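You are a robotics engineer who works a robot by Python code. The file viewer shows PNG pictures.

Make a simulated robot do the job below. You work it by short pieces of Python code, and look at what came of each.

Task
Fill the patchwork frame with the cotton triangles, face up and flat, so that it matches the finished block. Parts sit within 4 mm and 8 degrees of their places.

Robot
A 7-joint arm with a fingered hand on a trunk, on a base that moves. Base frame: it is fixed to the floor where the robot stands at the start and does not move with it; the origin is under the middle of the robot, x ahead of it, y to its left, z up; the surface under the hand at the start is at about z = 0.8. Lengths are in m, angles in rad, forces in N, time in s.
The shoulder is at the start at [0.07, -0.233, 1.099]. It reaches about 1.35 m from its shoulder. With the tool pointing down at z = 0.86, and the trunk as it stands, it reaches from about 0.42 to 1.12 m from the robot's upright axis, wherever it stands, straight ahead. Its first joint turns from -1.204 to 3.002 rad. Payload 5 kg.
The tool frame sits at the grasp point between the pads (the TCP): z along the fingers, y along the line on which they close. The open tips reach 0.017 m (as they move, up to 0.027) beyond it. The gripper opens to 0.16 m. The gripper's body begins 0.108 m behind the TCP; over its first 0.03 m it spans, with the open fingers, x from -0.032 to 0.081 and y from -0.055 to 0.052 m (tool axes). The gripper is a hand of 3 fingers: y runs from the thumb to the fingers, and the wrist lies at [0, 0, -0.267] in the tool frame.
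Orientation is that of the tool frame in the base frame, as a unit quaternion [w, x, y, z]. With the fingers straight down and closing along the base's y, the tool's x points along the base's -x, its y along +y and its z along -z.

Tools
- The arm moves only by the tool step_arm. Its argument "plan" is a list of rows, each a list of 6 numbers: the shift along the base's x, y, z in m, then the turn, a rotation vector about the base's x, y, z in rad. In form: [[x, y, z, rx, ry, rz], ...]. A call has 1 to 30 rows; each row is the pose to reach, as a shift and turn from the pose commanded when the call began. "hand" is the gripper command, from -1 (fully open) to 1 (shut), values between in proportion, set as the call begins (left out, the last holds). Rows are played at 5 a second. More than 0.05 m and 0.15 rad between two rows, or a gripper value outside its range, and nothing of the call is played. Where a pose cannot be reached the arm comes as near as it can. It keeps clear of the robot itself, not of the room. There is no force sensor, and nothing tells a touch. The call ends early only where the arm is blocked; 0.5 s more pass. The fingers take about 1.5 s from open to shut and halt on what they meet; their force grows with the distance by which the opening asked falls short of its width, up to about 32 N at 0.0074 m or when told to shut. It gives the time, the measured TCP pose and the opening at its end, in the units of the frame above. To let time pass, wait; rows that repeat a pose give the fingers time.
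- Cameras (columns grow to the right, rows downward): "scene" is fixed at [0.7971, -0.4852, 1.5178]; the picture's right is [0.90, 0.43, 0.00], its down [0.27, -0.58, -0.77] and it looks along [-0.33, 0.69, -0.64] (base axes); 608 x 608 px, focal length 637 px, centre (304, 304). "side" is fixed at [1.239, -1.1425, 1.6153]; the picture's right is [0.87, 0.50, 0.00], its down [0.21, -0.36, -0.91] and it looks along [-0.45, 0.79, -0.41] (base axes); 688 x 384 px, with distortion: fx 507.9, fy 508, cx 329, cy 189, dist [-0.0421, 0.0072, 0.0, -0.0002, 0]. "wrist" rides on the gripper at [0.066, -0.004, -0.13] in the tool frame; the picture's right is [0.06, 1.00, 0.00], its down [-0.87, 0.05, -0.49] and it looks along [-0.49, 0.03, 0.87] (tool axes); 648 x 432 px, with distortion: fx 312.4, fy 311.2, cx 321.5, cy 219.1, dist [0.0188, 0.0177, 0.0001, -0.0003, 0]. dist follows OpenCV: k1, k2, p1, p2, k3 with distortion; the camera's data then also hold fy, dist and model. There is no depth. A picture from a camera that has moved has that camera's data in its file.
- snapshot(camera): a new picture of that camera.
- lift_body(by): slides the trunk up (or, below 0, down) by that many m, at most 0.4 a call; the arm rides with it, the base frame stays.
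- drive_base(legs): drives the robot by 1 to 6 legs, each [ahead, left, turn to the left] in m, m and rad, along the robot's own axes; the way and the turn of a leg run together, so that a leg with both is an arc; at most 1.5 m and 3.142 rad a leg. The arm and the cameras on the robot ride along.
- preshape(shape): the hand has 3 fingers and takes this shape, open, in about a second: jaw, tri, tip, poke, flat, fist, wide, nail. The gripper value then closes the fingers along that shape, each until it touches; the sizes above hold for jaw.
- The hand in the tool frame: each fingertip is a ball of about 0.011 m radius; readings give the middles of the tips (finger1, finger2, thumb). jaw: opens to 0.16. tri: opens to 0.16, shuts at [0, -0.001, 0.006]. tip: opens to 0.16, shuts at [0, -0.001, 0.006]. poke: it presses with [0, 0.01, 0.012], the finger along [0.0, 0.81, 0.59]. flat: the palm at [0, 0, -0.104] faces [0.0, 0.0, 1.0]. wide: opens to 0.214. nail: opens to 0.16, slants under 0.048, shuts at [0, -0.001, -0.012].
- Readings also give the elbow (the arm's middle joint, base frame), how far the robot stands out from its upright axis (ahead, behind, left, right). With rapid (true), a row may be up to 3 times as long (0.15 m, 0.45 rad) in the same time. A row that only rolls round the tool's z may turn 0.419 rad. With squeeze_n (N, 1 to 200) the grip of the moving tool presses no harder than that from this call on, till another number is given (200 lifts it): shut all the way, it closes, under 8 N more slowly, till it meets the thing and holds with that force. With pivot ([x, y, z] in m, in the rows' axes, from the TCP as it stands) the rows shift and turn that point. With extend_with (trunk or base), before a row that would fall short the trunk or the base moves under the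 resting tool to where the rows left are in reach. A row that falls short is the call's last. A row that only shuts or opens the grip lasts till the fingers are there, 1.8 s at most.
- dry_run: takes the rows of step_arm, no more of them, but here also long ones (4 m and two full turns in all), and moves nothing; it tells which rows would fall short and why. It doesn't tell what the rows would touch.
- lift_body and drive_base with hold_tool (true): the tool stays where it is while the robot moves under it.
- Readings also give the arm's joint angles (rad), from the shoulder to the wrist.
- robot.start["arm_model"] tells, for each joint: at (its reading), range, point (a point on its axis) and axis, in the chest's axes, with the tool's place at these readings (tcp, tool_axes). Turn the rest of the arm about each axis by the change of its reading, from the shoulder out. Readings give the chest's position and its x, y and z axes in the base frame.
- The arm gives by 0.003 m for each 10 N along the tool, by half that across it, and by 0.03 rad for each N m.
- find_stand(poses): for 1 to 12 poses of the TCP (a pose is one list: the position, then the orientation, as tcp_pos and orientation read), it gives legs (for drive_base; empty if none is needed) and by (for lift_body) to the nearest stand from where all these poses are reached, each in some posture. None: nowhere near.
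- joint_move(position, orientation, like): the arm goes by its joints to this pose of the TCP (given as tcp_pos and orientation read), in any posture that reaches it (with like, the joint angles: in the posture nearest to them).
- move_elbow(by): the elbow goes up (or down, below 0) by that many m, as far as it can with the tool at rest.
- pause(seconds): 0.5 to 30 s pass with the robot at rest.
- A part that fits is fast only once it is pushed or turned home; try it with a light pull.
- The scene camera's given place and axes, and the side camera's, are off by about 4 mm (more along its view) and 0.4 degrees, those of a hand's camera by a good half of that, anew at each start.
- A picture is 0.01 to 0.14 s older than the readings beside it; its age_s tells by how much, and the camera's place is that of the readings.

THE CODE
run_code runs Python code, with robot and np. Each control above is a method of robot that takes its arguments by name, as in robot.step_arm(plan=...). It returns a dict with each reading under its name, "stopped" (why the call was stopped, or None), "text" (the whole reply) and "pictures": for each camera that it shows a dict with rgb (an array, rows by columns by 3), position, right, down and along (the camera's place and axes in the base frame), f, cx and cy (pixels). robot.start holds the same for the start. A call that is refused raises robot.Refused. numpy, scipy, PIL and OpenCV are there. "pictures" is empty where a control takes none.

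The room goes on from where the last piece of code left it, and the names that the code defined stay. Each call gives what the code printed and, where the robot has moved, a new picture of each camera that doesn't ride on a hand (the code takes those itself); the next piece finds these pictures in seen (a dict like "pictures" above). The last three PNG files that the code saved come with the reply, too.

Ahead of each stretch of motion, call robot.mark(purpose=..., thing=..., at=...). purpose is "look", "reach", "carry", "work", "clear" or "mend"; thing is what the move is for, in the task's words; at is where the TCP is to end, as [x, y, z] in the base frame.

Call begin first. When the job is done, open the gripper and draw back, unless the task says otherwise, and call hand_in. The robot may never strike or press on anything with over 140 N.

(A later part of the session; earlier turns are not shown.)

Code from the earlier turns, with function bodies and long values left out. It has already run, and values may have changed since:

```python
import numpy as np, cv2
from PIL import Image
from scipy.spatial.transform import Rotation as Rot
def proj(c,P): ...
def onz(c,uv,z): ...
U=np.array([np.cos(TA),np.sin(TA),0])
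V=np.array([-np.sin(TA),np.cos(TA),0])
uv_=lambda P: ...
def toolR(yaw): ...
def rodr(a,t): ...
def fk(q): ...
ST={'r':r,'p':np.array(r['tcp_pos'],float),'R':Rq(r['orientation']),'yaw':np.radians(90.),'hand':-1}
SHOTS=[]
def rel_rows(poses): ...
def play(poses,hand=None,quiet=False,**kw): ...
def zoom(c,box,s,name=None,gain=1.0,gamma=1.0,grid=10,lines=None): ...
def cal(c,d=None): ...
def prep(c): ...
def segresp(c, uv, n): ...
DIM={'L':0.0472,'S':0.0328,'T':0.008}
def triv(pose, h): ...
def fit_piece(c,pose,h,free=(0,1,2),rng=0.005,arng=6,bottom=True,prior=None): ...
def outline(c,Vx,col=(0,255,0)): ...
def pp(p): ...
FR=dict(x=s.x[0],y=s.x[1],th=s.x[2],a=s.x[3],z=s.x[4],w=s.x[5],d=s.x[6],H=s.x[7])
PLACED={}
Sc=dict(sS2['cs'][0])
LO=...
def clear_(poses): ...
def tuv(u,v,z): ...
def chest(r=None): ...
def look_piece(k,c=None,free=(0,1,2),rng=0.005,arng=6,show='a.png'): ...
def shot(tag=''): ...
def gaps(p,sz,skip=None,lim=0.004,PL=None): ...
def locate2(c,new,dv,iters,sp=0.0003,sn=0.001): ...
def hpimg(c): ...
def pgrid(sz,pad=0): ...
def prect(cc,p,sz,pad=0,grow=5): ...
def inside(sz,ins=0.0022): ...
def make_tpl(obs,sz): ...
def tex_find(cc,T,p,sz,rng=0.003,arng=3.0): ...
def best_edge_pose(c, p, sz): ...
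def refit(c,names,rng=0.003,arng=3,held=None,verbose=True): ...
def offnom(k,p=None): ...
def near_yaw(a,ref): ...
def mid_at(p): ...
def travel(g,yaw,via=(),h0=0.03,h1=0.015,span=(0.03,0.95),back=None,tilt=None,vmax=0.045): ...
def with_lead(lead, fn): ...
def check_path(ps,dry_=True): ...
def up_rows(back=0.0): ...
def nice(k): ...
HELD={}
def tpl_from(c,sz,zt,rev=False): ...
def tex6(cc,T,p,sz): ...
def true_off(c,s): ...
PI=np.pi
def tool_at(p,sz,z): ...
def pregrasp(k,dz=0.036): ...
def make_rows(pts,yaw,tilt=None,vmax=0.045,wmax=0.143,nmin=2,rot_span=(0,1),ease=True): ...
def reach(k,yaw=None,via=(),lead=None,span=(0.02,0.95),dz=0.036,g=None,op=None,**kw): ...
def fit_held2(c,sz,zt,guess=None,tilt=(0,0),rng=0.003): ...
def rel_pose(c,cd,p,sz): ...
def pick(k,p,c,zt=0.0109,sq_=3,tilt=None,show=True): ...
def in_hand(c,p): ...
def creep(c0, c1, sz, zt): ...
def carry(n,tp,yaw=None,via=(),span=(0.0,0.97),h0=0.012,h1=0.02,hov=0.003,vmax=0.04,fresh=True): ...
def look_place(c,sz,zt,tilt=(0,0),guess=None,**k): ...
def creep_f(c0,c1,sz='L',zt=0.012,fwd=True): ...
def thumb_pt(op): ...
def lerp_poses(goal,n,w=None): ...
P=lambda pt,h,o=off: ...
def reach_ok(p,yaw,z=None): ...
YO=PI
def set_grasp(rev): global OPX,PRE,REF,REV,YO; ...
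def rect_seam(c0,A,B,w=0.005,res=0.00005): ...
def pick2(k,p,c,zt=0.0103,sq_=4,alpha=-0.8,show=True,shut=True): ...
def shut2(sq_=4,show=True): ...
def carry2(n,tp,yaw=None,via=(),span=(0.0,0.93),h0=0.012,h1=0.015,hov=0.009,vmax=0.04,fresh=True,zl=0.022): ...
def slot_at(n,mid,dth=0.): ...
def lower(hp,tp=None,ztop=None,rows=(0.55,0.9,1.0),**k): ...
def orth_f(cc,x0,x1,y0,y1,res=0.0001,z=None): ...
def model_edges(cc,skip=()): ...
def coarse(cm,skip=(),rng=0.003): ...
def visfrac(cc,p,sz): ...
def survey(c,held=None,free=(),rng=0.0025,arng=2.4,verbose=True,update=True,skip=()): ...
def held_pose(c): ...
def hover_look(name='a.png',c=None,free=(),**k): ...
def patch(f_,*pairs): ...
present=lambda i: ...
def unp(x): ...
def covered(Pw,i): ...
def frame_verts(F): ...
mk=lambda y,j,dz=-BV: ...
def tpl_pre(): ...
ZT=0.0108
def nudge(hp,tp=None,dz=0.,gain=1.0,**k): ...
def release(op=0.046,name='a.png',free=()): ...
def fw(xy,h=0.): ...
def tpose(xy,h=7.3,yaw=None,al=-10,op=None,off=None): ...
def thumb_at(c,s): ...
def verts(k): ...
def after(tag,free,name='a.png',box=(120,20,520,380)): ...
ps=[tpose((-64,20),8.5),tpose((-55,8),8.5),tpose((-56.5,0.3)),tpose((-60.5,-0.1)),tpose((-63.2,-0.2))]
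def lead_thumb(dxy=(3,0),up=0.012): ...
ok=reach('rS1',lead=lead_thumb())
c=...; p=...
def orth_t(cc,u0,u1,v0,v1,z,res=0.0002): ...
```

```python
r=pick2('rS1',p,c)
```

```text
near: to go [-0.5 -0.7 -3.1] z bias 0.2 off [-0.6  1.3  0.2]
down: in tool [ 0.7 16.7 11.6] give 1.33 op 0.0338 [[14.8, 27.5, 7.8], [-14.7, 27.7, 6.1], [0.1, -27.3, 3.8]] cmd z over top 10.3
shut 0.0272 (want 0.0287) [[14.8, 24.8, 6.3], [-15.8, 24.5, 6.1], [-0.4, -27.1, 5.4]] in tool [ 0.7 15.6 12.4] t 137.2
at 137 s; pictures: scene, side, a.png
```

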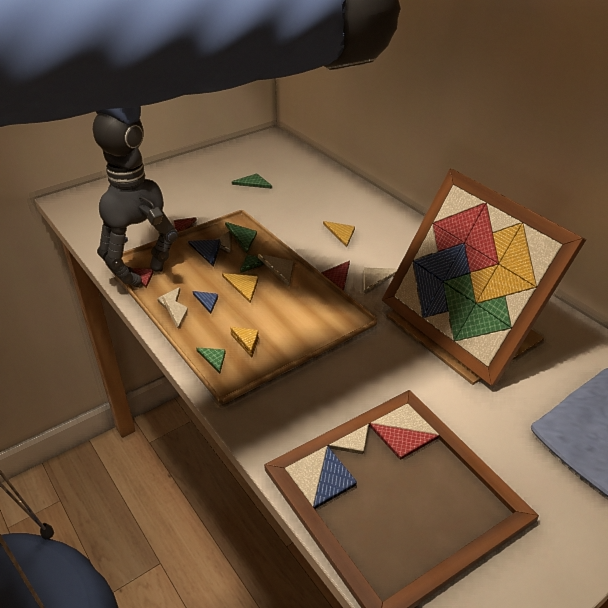

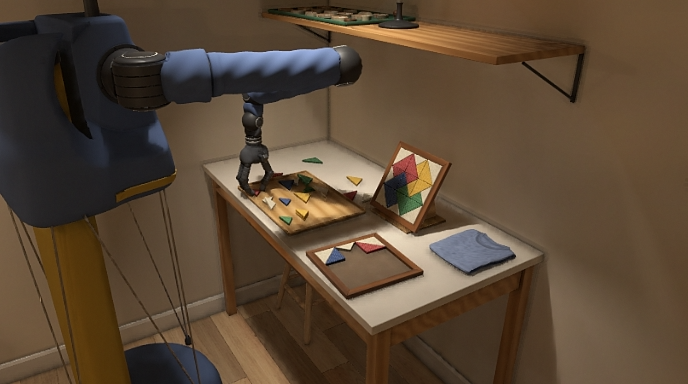

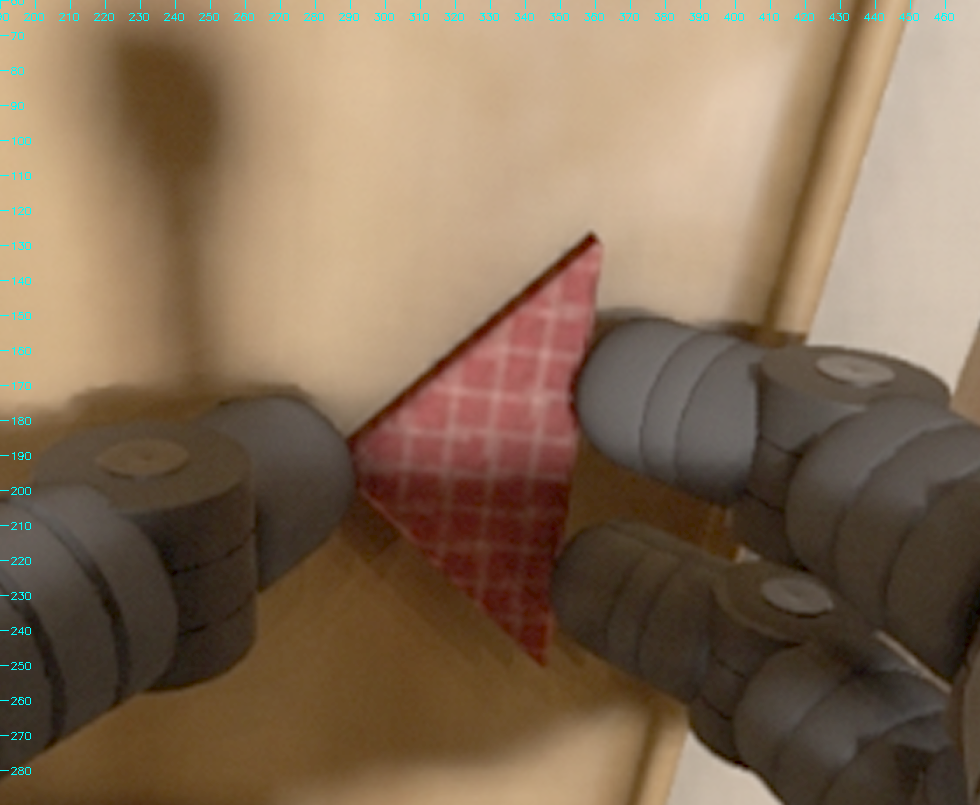

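```python
def tips_img(c):
    cc=cal(prep(c));cc=dict(cc);cc['mask']=np.zeros_like(cc['mask']);out=[]
    for i,(x0,z0,r_) in enumerate(((0.015,0.0062,0.011),(-0.015,0.0062,0.011),(0.,0.005,0.012))):
        ys=c['tips'][i][1]+np.arange(-0.003,0.003,0.0001);sc=[]
        for y_ in ys:
            X=c['tcp']+c['Rt']@np.array([x0,y_,z0]);dd=X-cc['position'];L=np.linalg.norm(dd);dd/=L
            e1=c['Rt'][:,1]*(-1 if i<2 else 1);e1=e1-dd*(e1@dd);e1/=np.linalg.norm(e1);e2=np.cross(dd,e1);a=np.radians(np.linspace(-60,60,40))
            Q=X-dd*r_**2/L+r_*np.sqrt(1-(r_/L)**2)*(np.cos(a)[:,None]*e1+np.sin(a)[:,None]*e2);uv=proj(cc,Q).reshape(8,5,2);n=uv.mean(1)-proj(cc,X);n/=np.linalg.norm(n,axis=1)[:,None]
            sc.append(np.sqrt(segresp(cc,uv,n)[0]+0.002).sum())
        sc=np.array(sc);j=int(np.clip(sc.argmax(),3,len(ys)-4));q=np.polyfit(ys[j-3:j+4]*1e3,sc[j-3:j+4],2);out.append(-q[1]/2/q[0] if q[0]<0 else ys[j]*1e3)
    return np.array(out),(out[0]+out[1])/2-out[2]-23
for i,s_ in enumerate(SHOTS):
    if i in (4,5,6,19,20,28,29,30,40,41,48,49,58,59,60,61,62) or i==len(SHOTS)-1:
        y_,o=tips_img(s_);print(i,s_['tag'],np.round(y_,2),'img %.2f'%o,'read %.1f'%(s_['opening']*1e3))
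```

```text
4 shut1 [ 26.76  29.18 -30.04] img 35.01 read 32.4
5 lift1 [ 26.19  28.64 -28.97] img 33.39 read 32.5
6 hover1 [ 26.06  28.95 -27.2 ] img 31.70 read 32.4
19 ease rL2 [ 22.46  24.56 -29.31] img 29.82 read 30.2
20 lift rL2 b [ 21.83  25.7  -29.01] img 29.78 read 29.7
28 down rL1 [ 27.19  28.3  -29.04] img 33.78 read 31.3
29 hover rTL [ 27.32  26.23 -28.68] img 32.46 read 31.0
30 low rTL [ 27.45  26.26 -28.32] img 32.18 read 31.1
40 down cL3 [ 25.65  26.59 -26.11] img 29.23 read 30.5
41 lift [ 25.27  26.49 -25.95] img 28.84 read 30.8
48 shut bL2 [ 31.41  30.44 -34.91] img 42.84 read 43.2
49 lift [ 30.66  31.18 -34.36] img 42.29 read 42.9
58 shut cS3 [ 23.23  23.9  -27.58] img 28.15 read 29.3
59 lift [ 23.22  24.32 -27.61] img 28.38 read 29.1
60 hover cLf [ 23.41  24.28 -26.12] img 26.96 read 28.8
61 hover cLf [ 23.39  24.2  -26.14] img 26.93 read 28.8
62 hover cLf [ 23.39  24.17 -26.28] img 27.06 read 28.8
71 shut rS1 [ 23.7   23.91 -27.62] img 28.42 read 27.2
at 137 s; pictures: none, as the robot has not moved
```

```python
patch(carry2,("if r['opening']<HELD['op']-0.0015","if r['opening']<min(HELD['op'],OPX[sz])-0.002"),("if r['opening']<HELD['op']-0.002:","if r['opening']<min(HELD['op'],OPX[sz])-0.003:"))
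ZR=0.0229
tp=slot_at('rLf',(-69.9,34.15),0.1);print(gaps(tp,'S'))
HELD['zt']=ZT
if carry2('rLf',tp,hov=0.008):
    c,s,hp=hover_look()
```

```text
{'rimLf': 2.36, 'cTL': 3.77, 'rTL': 1.36, 'cLf': 1.29}
lift opening 0.0278 creep (array([ 0.09,  0.16, -0.44]), 0.27)
yaw 245 -> 58
rows 27 block/wall clear [0.149, 0.341] z [0.847 0.849 0.85  0.855 0.849 0.845] zmax 0.855
would fall short: row 23, 24, 25, 26, 27 (row 23: joint 3, 7 at its end (1 is at the shoulder); short by 0.004 m and 0.733 rad; another posture of the arm reaches the last pose; with extend_with the robot looks for a place from which the rows are in reach)
fingertips at the last pose, as now bent (base frame): [[0.651, 0.08, 0.839], [0.676, 0.063, 0.839], [0.636, 0.029, 0.84]]
at 139 s; pictures: scene, side
```

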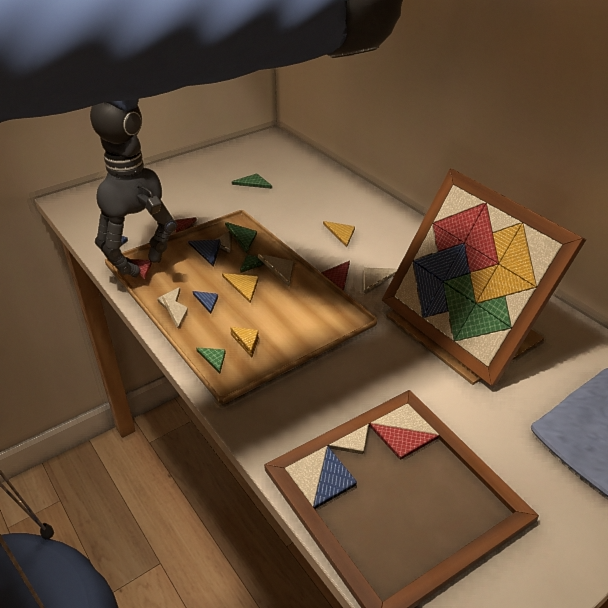

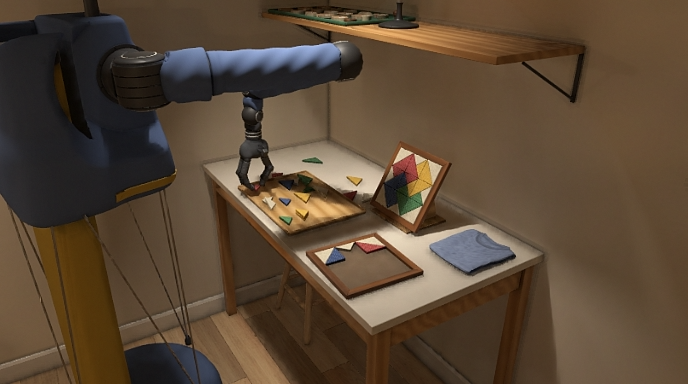

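```python
print([ (j['at'],j['range']) for j in robot.start['arm_model']['joints']] if 'joints' in robot.start['arm_model'] else robot.start['arm_model']);print(ST['r']['joint angles'])
g=tool_at(tp,'S',FR['z']+ZR+0.008);yaw=near_yaw(tp[2]+YO,mid_at(g));tv=toolR(yaw)[:,0]*np.radians(-0.8)
def dr(ps):
    qq=ps if len(ps)<=30 else [ps[int(round(i))] for i in np.linspace(0,len(ps)-1,30)]
    return robot.dry_run(plan=rel_rows(qq))
for span in ((0,0.93),(0.15,0.97),(0.3,0.98),(0,0.75),(0.5,1.0)):
    ps=travel(g,yaw,(),0.012,0.015,span,vmax=0.04,tilt=tv);o=dr(ps);print(span,len(ps),o['text'][:170])
print({k:v for k,v in o.items() if k!='text'})
```

```text
{'at': [2.37016, 0.06894, -1.701, 1.79943, -1.2898, 0.75485, 1.78739], 'range': [[-1.15192, 2.96706], [-0.40143, 2.56563], [-2.56563, 2.56563], [0.03491, 2.51327], [-1.46608, 1.46608], [-2.00713, 2.00713], [-3.00197, 3.00197]], 'point': [[0.0658, -0.144, 0.001], [0.0658, -0.2319, 0.0011], [0.1825, -0.2434, 0.122], [0.4602, -0.2328, 0.4027], [0.4784, 0.1883, 0.3422], [0.5419, 0.2021, 0.274], [0.5423, 0.202, 0.219]], 'axis': [[0.0, -1.0, 0.0012], [0.7196, -0.0008, -0.6944], [0.6927, -0.068, 0.718], [-0.7073, 0.1303, 0.6948], [0.7066, 0.1579, 0.6897], [-0.2152, 0.9766, -0.0031], [0.0068, -0.0017, -1.0]], 'slides': [False, False, False, False, False, False, False], 'tcp': [0.5437, 0.2016, 0.0073], 'tool_axes': [[-1.0, -0.0004, -0.0068], [-0.0004, 1.0, -0.0017], [0.0068, -0.0017, -1.0]]}
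[1.6, 0.339, -1.937, 2.103, -1.244, -0.141, 0.283]
(0, 0.93) 27 would fall short: row 23, 24, 25, 26, 27 (row 23: joint 3, 7 at its end (1 is at the shoulder); short by 0.004 m and 0.733 rad; another posture of the arm reaches the las
(0.15, 0.97) 29 would fall short: row 26, 27, 28, 29 (row 26: joint 3, 7 at its end (1 is at the shoulder); short by 0.004 m and 0.768 rad; another posture of the arm reaches the last po
(0.3, 0.98) 31 would fall short: row 27, 28, 29, 30 (row 27: joint 3, 7 at its end (1 is at the shoulder); short by 0.003 m and 0.803 rad; another posture of the arm reaches the last po
(0, 0.75) 30 would fall short: row 24, 25, 26, 27, 28, 29, 30 (row 24: joint 3, 7 at its end (1 is at the shoulder); short by 0.003 m and 0.436 rad; another posture of the arm reaches
(0.5, 1.0) 33 would fall short: row 27, 28, 29, 30 (row 27: joint 3, 7 at its end (1 is at the shoulder); short by 0.002 m and 0.873 rad; another posture of the arm reaches the last po
{'stopped': None, 'would fall short': 'row 27, 28, 29, 30 (row 27: joint 3, 7 at its end (1 is at the shoulder); short by 0.002 m and 0.873 rad; another posture of the arm reaches the last pose; with extend_with the robot looks for a place from which the rows are in reach)', 'fingertips at the last pose, as now bent (base frame)': [[0.651, 0.08, 0.839], [0.676, 0.063, 0.839], [0.636, 0.029, 0.84]], 'pictures': {}}
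at 139 s; pictures: scene, side
```

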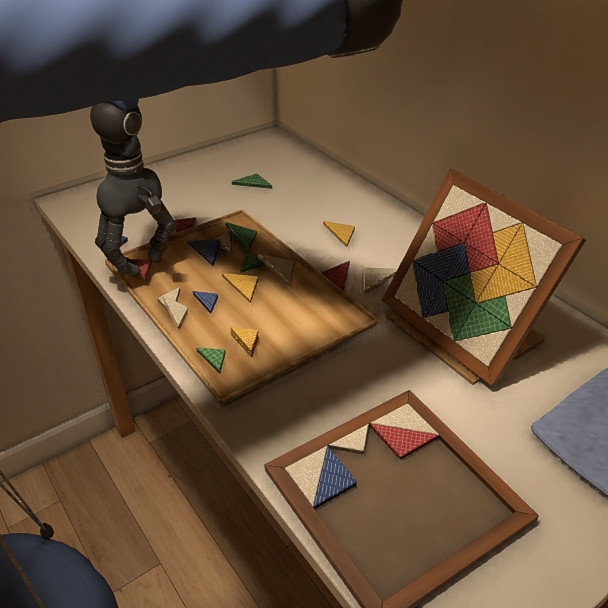

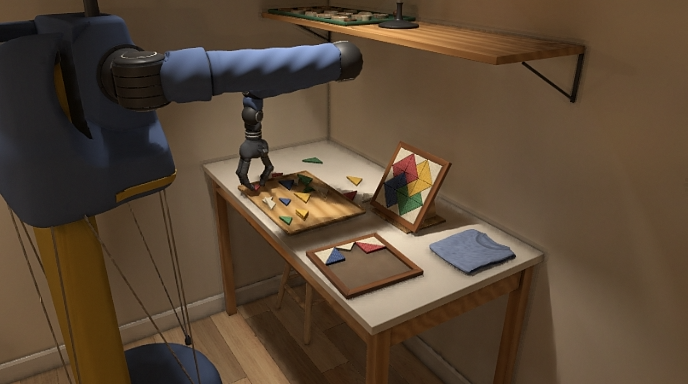

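```python
for via in ([0.40,0.22,0.86],[0.42,0.28,0.86],[0.45,0.36,0.86],[0.48,0.45,0.86],[0.35,0.08,0.86],[0.4,0.2,0.95]):
    for span in ((0,0.93),(0.2,0.97)):
        ps=travel(g,yaw,[np.array(via)],0.012,0.015,span,vmax=0.04,tilt=tv);o=dr(ps);print(via,span,len(ps),[float(x) for x in clear_(ps)],o['text'][:150].replace('\n',' '))
```

```text
[0.4, 0.22, 0.86] (0, 0.93) 27 [0.149, 0.34] would fall short: row 23, 24, 25, 26, 27 (row 23: joint 3, 7 at its end (1 is at the shoulder); short by 0.004 m and 0.733 rad; another posture of the
[0.4, 0.22, 0.86] (0.2, 0.97) 29 [0.149, 0.346] would fall short: row 26, 27, 28, 29 (row 26: joint 3, 7 at its end (1 is at the shoulder); short by 0.004 m and 0.785 rad; another posture of the arm
[0.42, 0.28, 0.86] (0, 0.93) 27 [0.138, 0.34] would fall short: row 23, 24, 25, 26, 27 (row 23: joint 3, 7 at its end (1 is at the shoulder); short by 0.004 m and 0.733 rad; another posture of the
[0.42, 0.28, 0.86] (0.2, 0.97) 29 [0.14, 0.345] would fall short: row 26, 27, 28, 29 (row 26: joint 3, 7 at its end (1 is at the shoulder); short by 0.004 m and 0.785 rad; another posture of the arm
[0.45, 0.36, 0.86] (0, 0.93) 27 [0.118, 0.339] would fall short: row 23, 24, 25, 26, 27 (row 23: joint 3, 7 at its end (1 is at the shoulder); short by 0.004 m and 0.733 rad; another posture of the
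[0.45, 0.36, 0.86] (0.2, 0.97) 29 [0.111, 0.343] would fall short: row 26, 27, 28, 29 (row 26: joint 3, 7 at its end (1 is at the shoulder); short by 0.004 m and 0.785 rad; another posture of the arm
[0.48, 0.45, 0.86] (0, 0.93) 27 [0.088, 0.338] would fall short: row 23, 24, 25, 26, 27 (row 23: joint 3, 7 at its end (1 is at the shoulder); short by 0.004 m and 0.75 rad; another posture of the 
[0.48, 0.45, 0.86] (0.2, 0.97) 30 [0.08, 0.341] would fall short: row 27, 28, 29, 30 (row 27: joint 3, 7 at its end (1 is at the shoulder); short by 0.004 m and 0.785 rad; another posture of the arm
[0.35, 0.08, 0.86] (0, 0.93) 27 [0.149, 0.341] would fall short: row 23, 24, 25, 26, 27 (row 23: joint 3, 7 at its end (1 is at the shoulder); short by 0.004 m and 0.733 rad; another posture of the
[0.35, 0.08, 0.86] (0.2, 0.97) 29 [0.149, 0.347] would fall short: row 26, 27, 28, 29 (row 26: joint 3, 7 at its end (1 is at the shoulder); short by 0.004 m and 0.785 rad; another posture of the arm
[0.4, 0.2, 0.95] (0, 0.93) 27 [0.149, 0.34] would fall short: row 23, 24, 25, 26, 27 (row 23: joint 3, 7 at its end (1 is at the shoulder); short by 0.004 m and 0.733 rad; another posture of the
[0.4, 0.2, 0.95] (0.2, 0.97) 29 [0.149, 0.345] would fall short: row 26, 27, 28, 29 (row 26: joint 3, 7 at its end (1 is at the shoulder); short by 0.004 m and 0.785 rad; another posture of the arm
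at 139 s; pictures: scene, side
```

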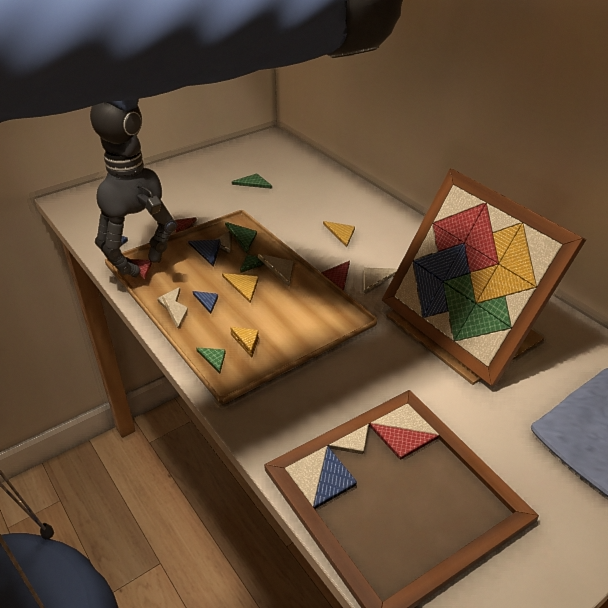

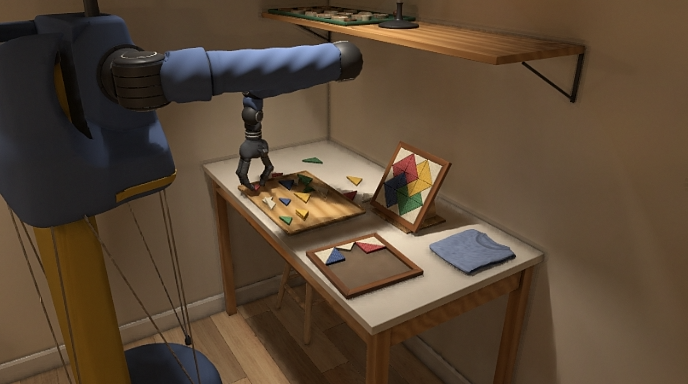

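```python
def ik_full(p,R,q0,qref=None,it=200,step=0.3):
    b,Rb=chest();q=np.array(q0,float)
    for _ in range(it):
        t,Rt,pts,axs=fk(q);t=Rb@t+b;Rt=Rb@Rt;P_=pts@Rb.T+b;A=axs@Rb.T
        J=np.r_[np.cross(A,t-P_[:7]).T,A.T];e=np.r_[p-t,Rot.from_matrix(R@Rt.T).as_rotvec()];Jp=np.linalg.pinv(J);dq=Jp@e
        if qref is not None: dq+=(np.eye(7)-Jp@J)@(np.array(qref)-q)*0.3
        q+=dq*min(1,step/(np.abs(dq).max()+1e-9))
    return q
q0=[1.51,0.39,-1.81,1.99,-1.35,-0.16,0.22];pe=np.array([0.6264,0.0462,0.8441])
print('nearest to start',np.round(ik_full(pe,toolR(np.radians(147.6)),q0,q0),2))
q=np.array(q0)
for f_ in np.linspace(0,1,30): q=ik_full(np.array([0.156,0.2986,0.85])*(1-f_)+pe*f_,toolR(np.radians(241*(1-f_)+147.6*f_)),q,None,6)
print('min-norm steps',np.round(q,2),'real [1.64 1.40 -1.99 2.12 -1.25 -0.17 0.94]')
ps=travel(g,yaw,(),0.012,0.015,(0,0.93),vmax=0.04,tilt=tv);q=np.array(ST['r']['joint angles'])
for p_,R_,_ in ps: q=ik_full(p_,R_,q,None,6)
print('now, min-norm',np.round(q,2));q0=ST['r']['joint angles'];print('now, nearest',np.round(ik_full(ps[-1][0],ps[-1][1],q,q0),2))
```

```text
nearest to start [ 1.5   1.4  -1.83  2.11 -1.29 -0.18  0.93]
min-norm steps [ 1.51  1.4  -1.84  2.11 -1.29 -0.18  0.93] real [1.64 1.40 -1.99 2.12 -1.25 -0.17 0.94]
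now, min-norm [ 1.63  1.41 -1.97  2.07 -1.26 -0.17  2.46]
now, nearest [ 1.6   1.41 -1.93  2.07 -1.26 -0.17  2.45]
at 139 s; pictures: none, as the robot has not moved
```

```python
def rel_rows(poses):
    rows=[];prev=np.zeros(3)
    for p_,R_,_ in poses:
        v=Rot.from_matrix(R_@ST['R'].T).as_rotvec();a=np.linalg.norm(v)
        if a>1e-6: v=min((v*(a+k*2*PI)/a for k in (-1,0,1)),key=lambda w:np.linalg.norm(w-prev))
        prev=v;rows.append([float(x) for x in np.r_[p_-ST['p'],v]])
    return rows
o=dr(ps);print(o['text'][:200]);print(np.round(rel_rows(ps)[19:],3))
```

```text
every row is in reach
fingertips at the last pose, as now bent (base frame): [[0.651, 0.08, 0.839], [0.676, 0.063, 0.839], [0.636, 0.029, 0.84]]
[[ 0.405 -0.149  0.009  0.005 -0.01  -2.735]
 [ 0.426 -0.156  0.009  0.004 -0.008 -2.878]
 [ 0.448 -0.164  0.008  0.003 -0.005 -3.022]
 [ 0.469 -0.172  0.007  0.001 -0.002 -3.166]
 [ 0.487 -0.178  0.006 -0.     0.    -3.278]
 [ 0.507 -0.186  0.004 -0.     0.    -3.278]
 [ 0.518 -0.19   0.002 -0.     0.    -3.278]
 [ 0.521 -0.191  0.    -0.     0.    -3.278]]
at 139 s; pictures: scene, side
```

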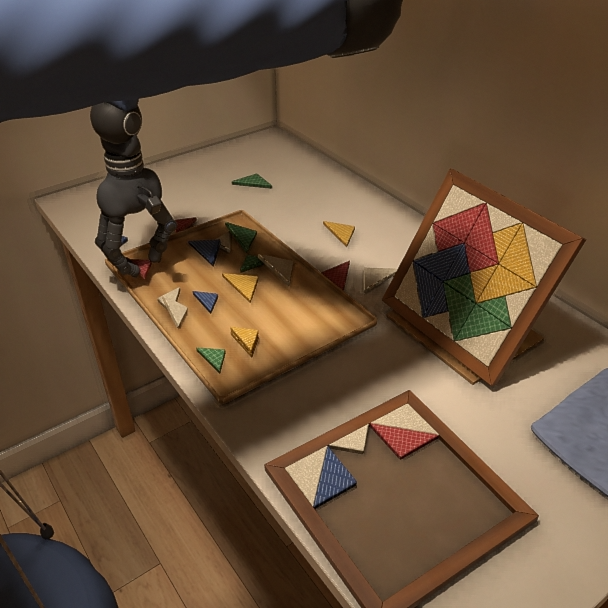

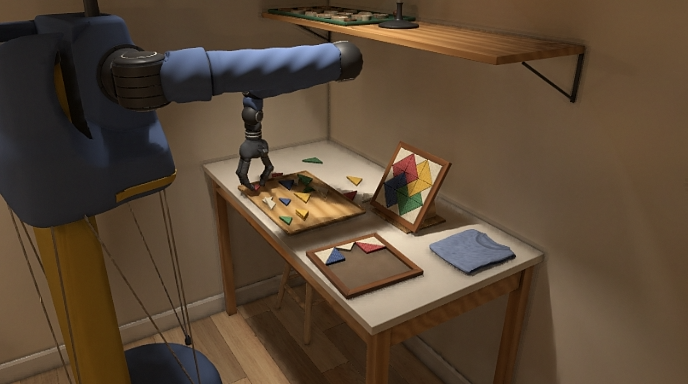

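```python
if carry2('rLf',tp,hov=0.008,fresh=False,h0=0.035,h1=0.02):
    c,s,hp=hover_look()
```

```text
yaw 245 -> 58
rows 27 block/wall clear [0.149, 0.339] z [0.85  0.855 0.858 0.865 0.85  0.845] zmax 0.866
t 145.0 tcp [0.6501, 0.0523, 0.8445] err mm [-0.3  0.4 -0.3] mrad [-1.  0.  1.] open 0.0277 q [ 1.65  1.4  -2.    2.08 -1.25 -0.18  2.47] elb [0.84 0.07 1.34] 
view [-0.2  0.4  0.2] [-0.6  0.3 -0. ] rms 0.45 seen 4 | 
held ncc 0.71 in tool [ 1.4 15.5] edge-tex [ 0.  -0.3] gaps {'rimLf': 2.16, 'rTL': 2.26, 'cLf': 0.51} | off target (frame x,y) [-0.2  -1.03] 0.25° top over rim 19.7 cmd z 0.8448
at 145 s; pictures: scene, side, a.png
```

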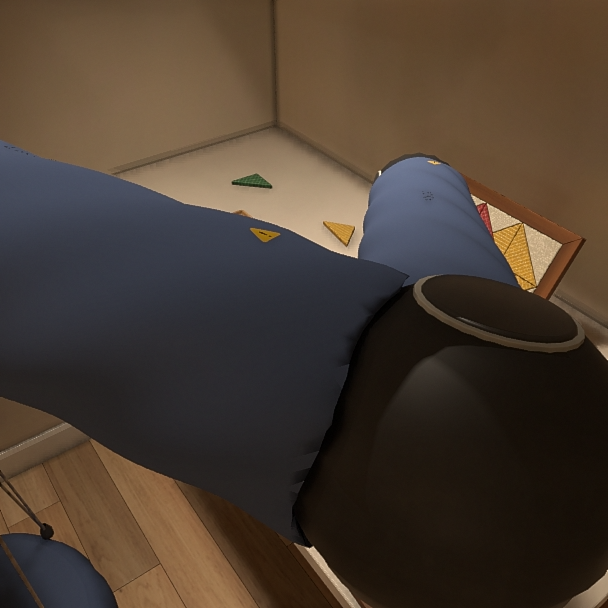

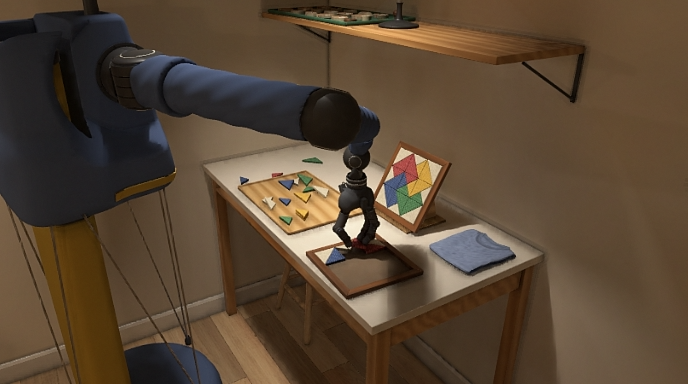

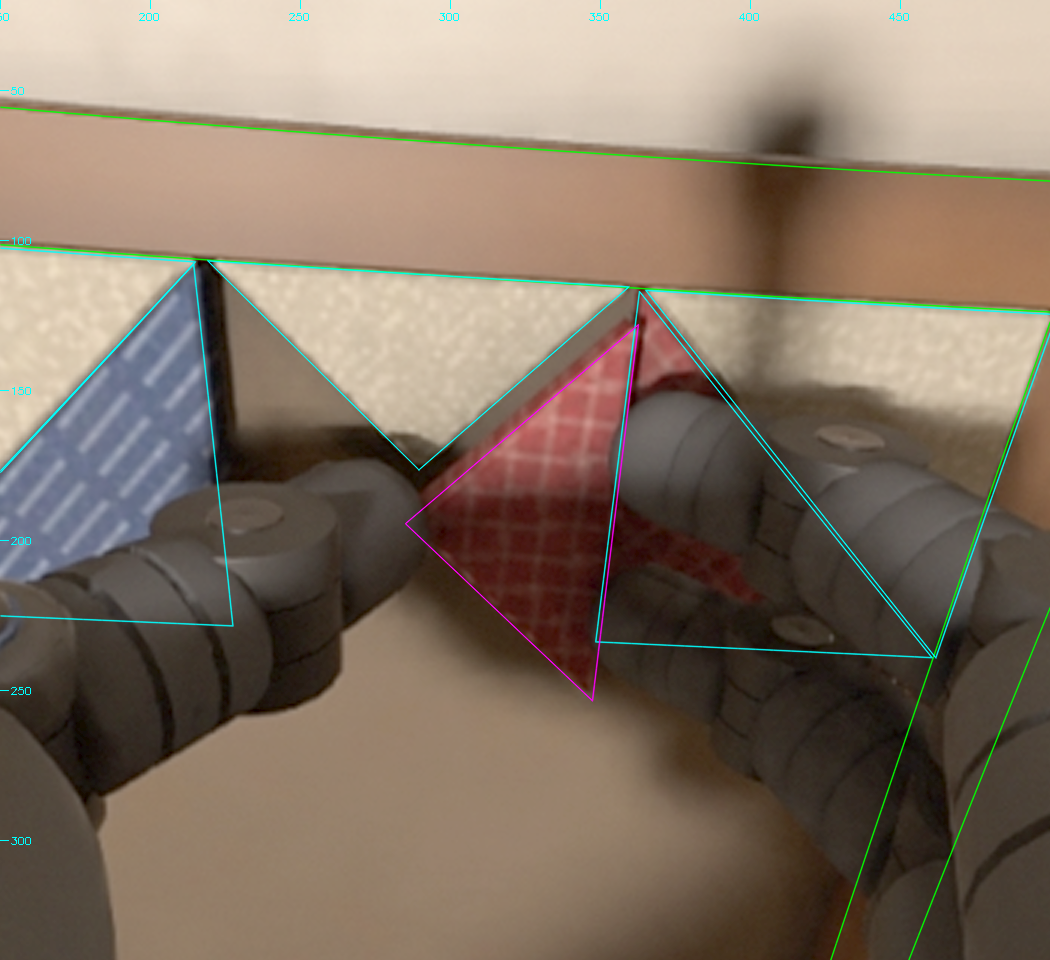

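```python
c,s,hp=lower(hp,ztop=0.0118)
```

```text
opening 0.0275 t 146.1
view [-0.5  0.   0.1] [-1.2 -0.5  0.8] rms 0.41 seen 4 | 
held ncc 0.71 in tool [ 1.4 15.4] edge-tex [-0.1 -0.3] gaps {'rimLf': 3.32, 'rTL': 1.99, 'cLf': 1.58} | off target (frame x,y) [ 0.96 -0.67] 0.11° top over rim 12.9 cmd z 0.8369
at 146 s; pictures: scene, side, a.png
```

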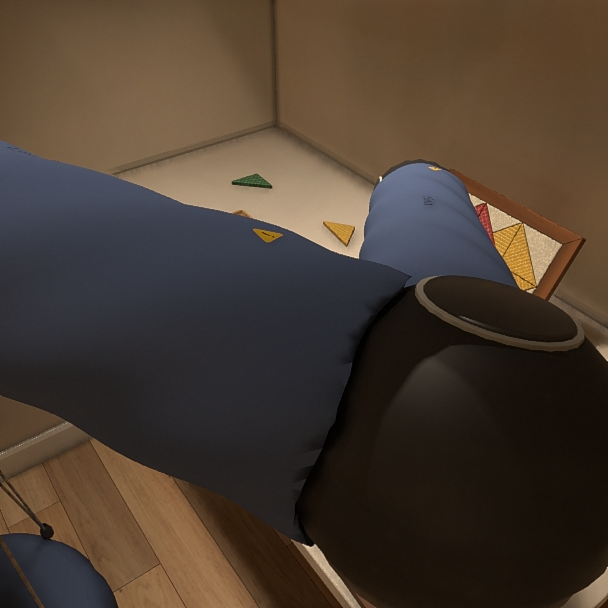

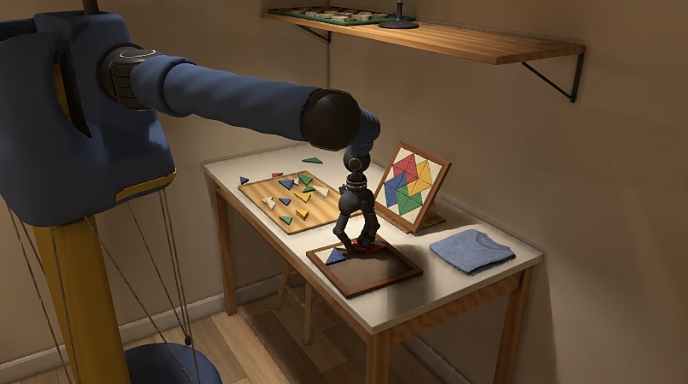

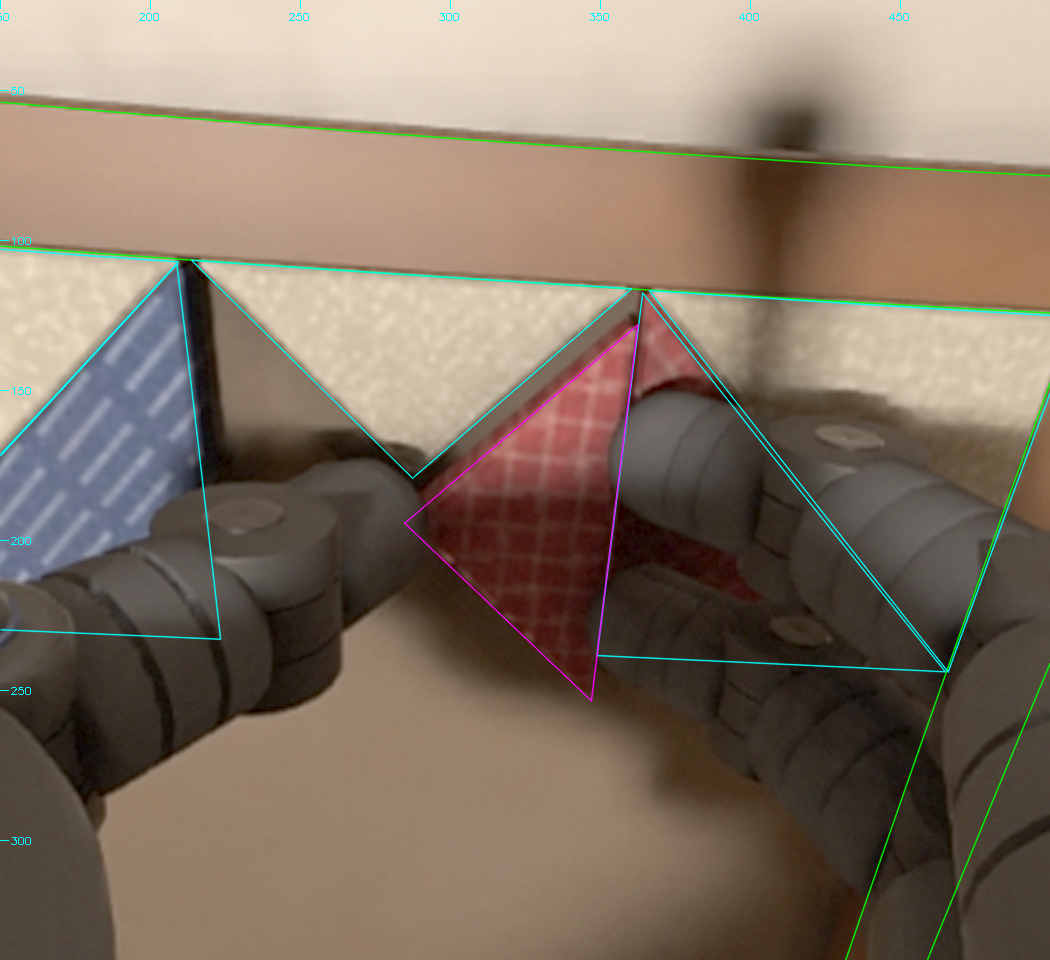

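```python
c,s,hp=nudge(hp,dz=-0.0006,name=None)
gp=gaps(hp,'S',PL=s['loc'])
if min(gp.values())>0.75: c,s=release()
```

```text
opening 0.0275 t 146.7
view [-0.4  0.5 -0.2] [-0.1 -2.3  0.5] rms 0.38 seen 4 | 
held ncc 0.72 in tool [ 1.4 15.4] edge-tex [-0.1 -0.3] gaps {'rimLf': 2.02, 'cTL': 3.95, 'rTL': 1.4, 'cLf': 0.81} | off target (frame x,y) [-0.33 -0.32] -0.50° top over rim 11.8 cmd z 0.8363
view [-0.4  0.4 -0.2] [-0.1 -1.8 -0. ] rms 0.40 seen 4 | *rLf moved(0.3,0.4,0.5°) v1.00 n0.72
   rLf off nominal [-0.  -0.3] 0.1° {'rimLf': 2.22, 'cTL': 3.78, 'rTL': 1.23, 'cLf': 1.41}
opening 0.0455 t 147.9 landed - aimed (tool x,y) [-0.29  0.43] 0.48° ncc 0.72 | 6dof ncc 0.72 corner heights [-0. -0.  0.]
at 148 s; pictures: scene, side, a.png
```

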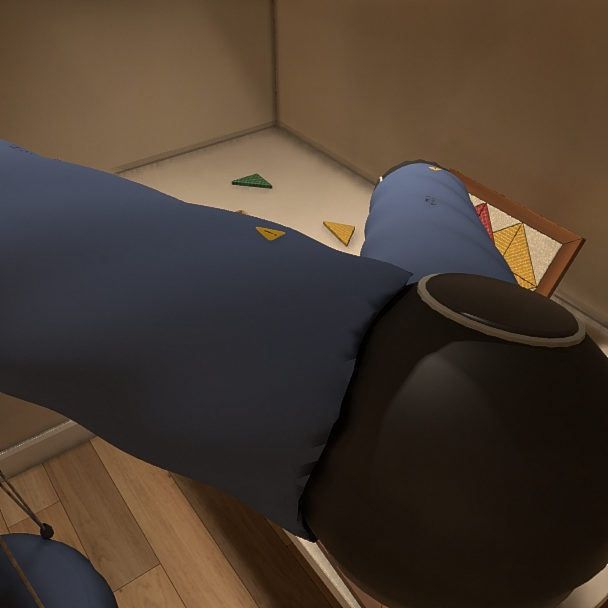

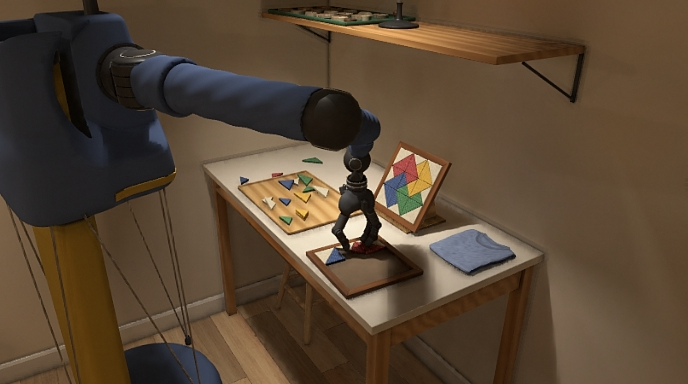

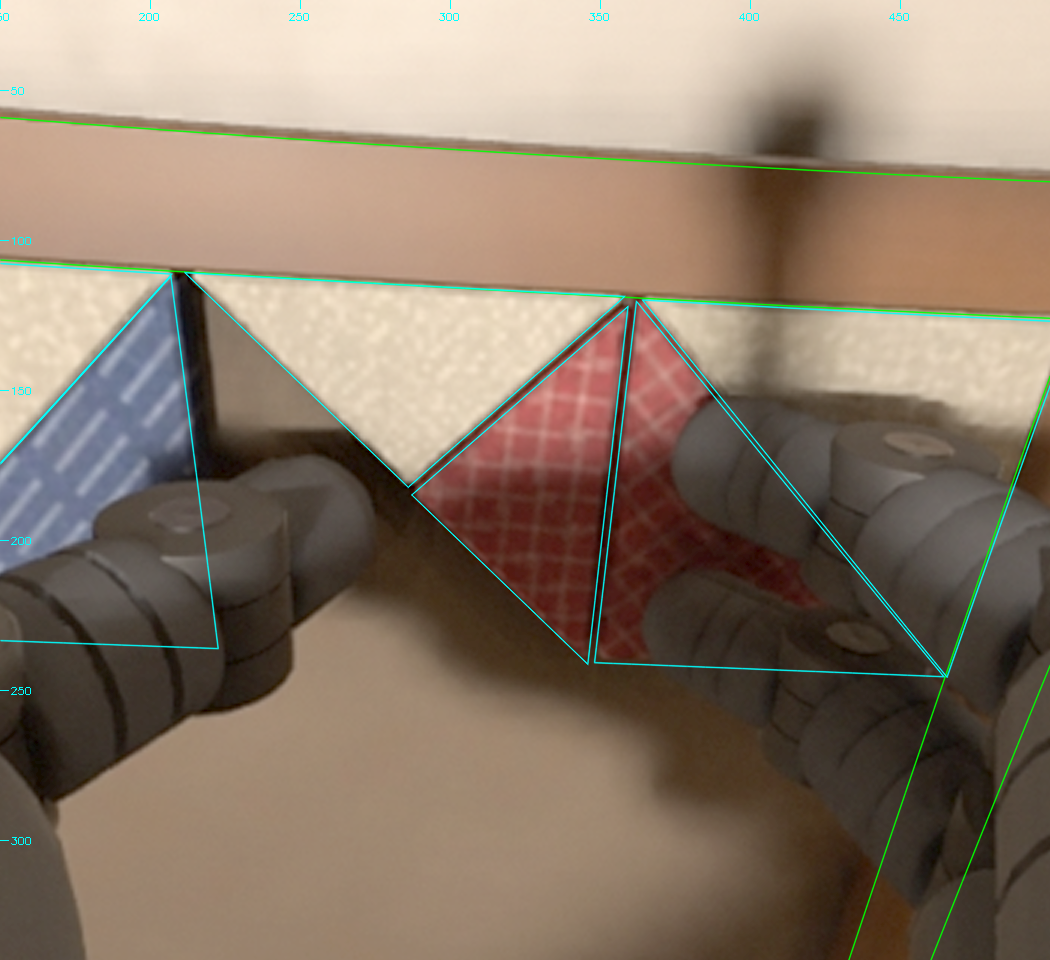

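```python
i_pre=[i for i,s_ in enumerate(SHOTS) if s_['tag'].startswith('pre ')];print([(i,SHOTS[i]['tag']) for i in i_pre]);print([(i,s_['tag']) for i,s_ in enumerate(SHOTS[:14])])
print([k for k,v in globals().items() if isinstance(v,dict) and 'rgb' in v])
for k in ('bL1','gL1','cS4','cL2','gS2','cS1','cS2'): print(k,pp(LO[k]),np.round(uv_(LO[k][[0,1,3]]),3))
Image.fromarray(np.vstack([np.hstack([orth_t(cal(x_),-0.09,0.21,0.33,0.54,0.815,0.00038) for x_ in pr]) for pr in ((SHOTS[55],SHOTS[1]),(SHOTS[34],Sc))])).save('a.png')
```

```text
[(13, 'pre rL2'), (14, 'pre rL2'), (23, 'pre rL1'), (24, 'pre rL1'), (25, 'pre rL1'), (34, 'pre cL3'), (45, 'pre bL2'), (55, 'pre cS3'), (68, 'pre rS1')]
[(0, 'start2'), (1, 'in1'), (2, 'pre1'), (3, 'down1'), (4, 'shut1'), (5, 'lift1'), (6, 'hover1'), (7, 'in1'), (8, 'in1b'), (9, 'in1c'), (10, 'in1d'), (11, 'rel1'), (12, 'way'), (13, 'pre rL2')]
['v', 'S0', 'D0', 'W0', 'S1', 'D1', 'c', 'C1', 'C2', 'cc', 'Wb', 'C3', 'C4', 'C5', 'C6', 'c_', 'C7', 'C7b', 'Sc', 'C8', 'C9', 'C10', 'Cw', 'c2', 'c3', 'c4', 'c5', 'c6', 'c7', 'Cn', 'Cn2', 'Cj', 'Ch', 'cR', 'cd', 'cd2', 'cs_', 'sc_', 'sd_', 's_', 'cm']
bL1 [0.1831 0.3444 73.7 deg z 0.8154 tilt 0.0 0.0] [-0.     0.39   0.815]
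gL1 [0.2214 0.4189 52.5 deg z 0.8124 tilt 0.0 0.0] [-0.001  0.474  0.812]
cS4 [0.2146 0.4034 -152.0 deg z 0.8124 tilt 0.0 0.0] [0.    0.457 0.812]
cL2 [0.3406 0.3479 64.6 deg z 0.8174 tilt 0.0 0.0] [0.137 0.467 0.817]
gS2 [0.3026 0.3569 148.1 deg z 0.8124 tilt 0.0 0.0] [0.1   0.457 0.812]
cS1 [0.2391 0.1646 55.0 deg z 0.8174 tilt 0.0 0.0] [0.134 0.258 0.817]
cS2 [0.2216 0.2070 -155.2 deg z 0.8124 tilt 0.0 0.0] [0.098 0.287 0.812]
at 148 s; pictures: a.png
```

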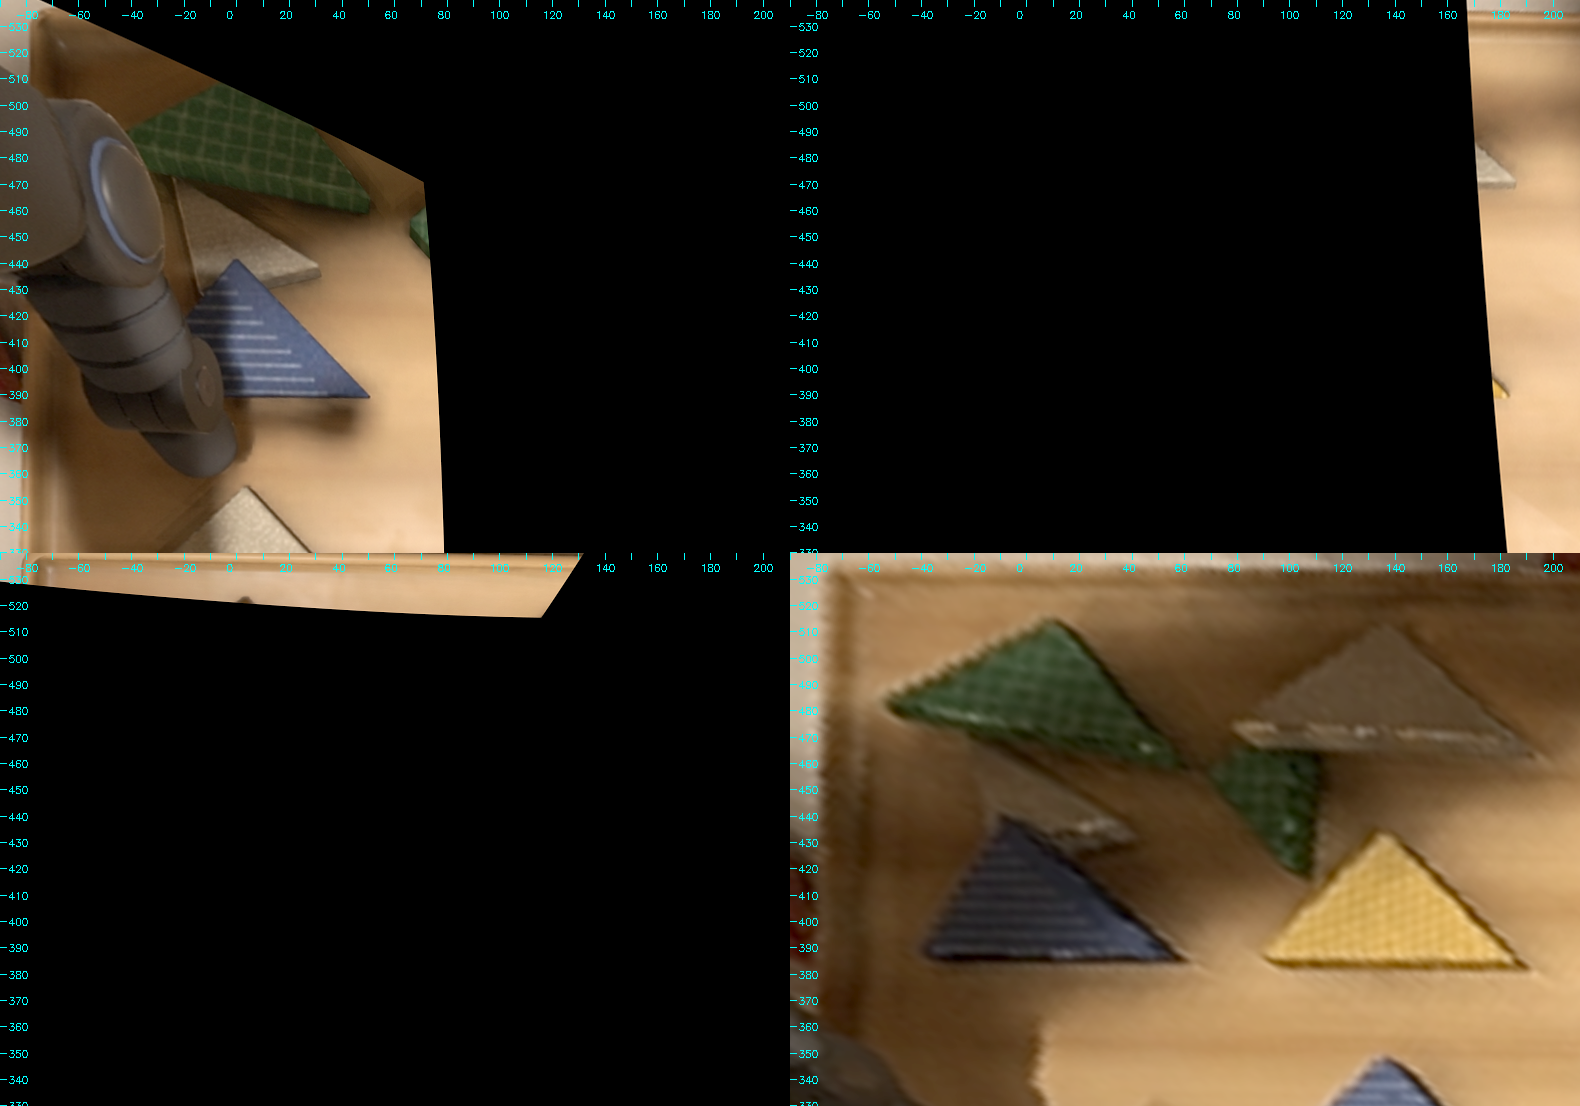

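```python
p0=np.r_[tuv(0.002,0.389,0.812)[:2],np.radians(62),0.8122,np.radians(13),0]
LO['bL1']=p0
def tilt_vec(yaw,al,be=0.): return Rot.from_matrix(toolR(yaw)@rodr([1.,0,0],np.radians(al))@rodr([0,1.,0],np.radians(be))@toolR(yaw).T).as_rotvec()
yw=np.radians(242);g=tool_at(p0,'L',0.853)
ok=reach('bL1',yaw=yw,g=g,op=0.056,tilt=tilt_vec(yw,8.5),h0=0.035)
if ok:
    c=shot('pre bL1');p,inf=fit_piece(c,p0,DIM['L'],free=(0,1,2,4,5),prior=[.004,.004,.1,.004,.05,.02]);print(pp(p),inf['n'],inf['rms'],inf['mean'])
    zoom(c,(100,20,500,340),3,'a.png',gamma=0.6,grid=50,lines=[outline(c,triv(p,DIM['L'])[0])])
```

```text
yaw 57 -> 242
rows 28 block/wall clear [0.135, 0.335] z [0.841 0.849 0.853 0.866 0.857 0.853] zmax 0.866
t 153.8 tcp [0.1942, 0.3644, 0.8543] err mm [-0.6  0.6  1.3] mrad [-2.  0. -1.] open 0.0552 q [ 1.67  0.34 -2.01  1.93 -1.18 -0.2   0.16] elb [0.38 0.41 1.39] 
shelf 0.043
[0.1849 0.3442 61.8 deg z 0.8122 tilt 12.2 -0.2] [8, 11, 8] 0.29 [0.14, 0.11, 0.05]
at 154 s; pictures: scene, side, a.png
```

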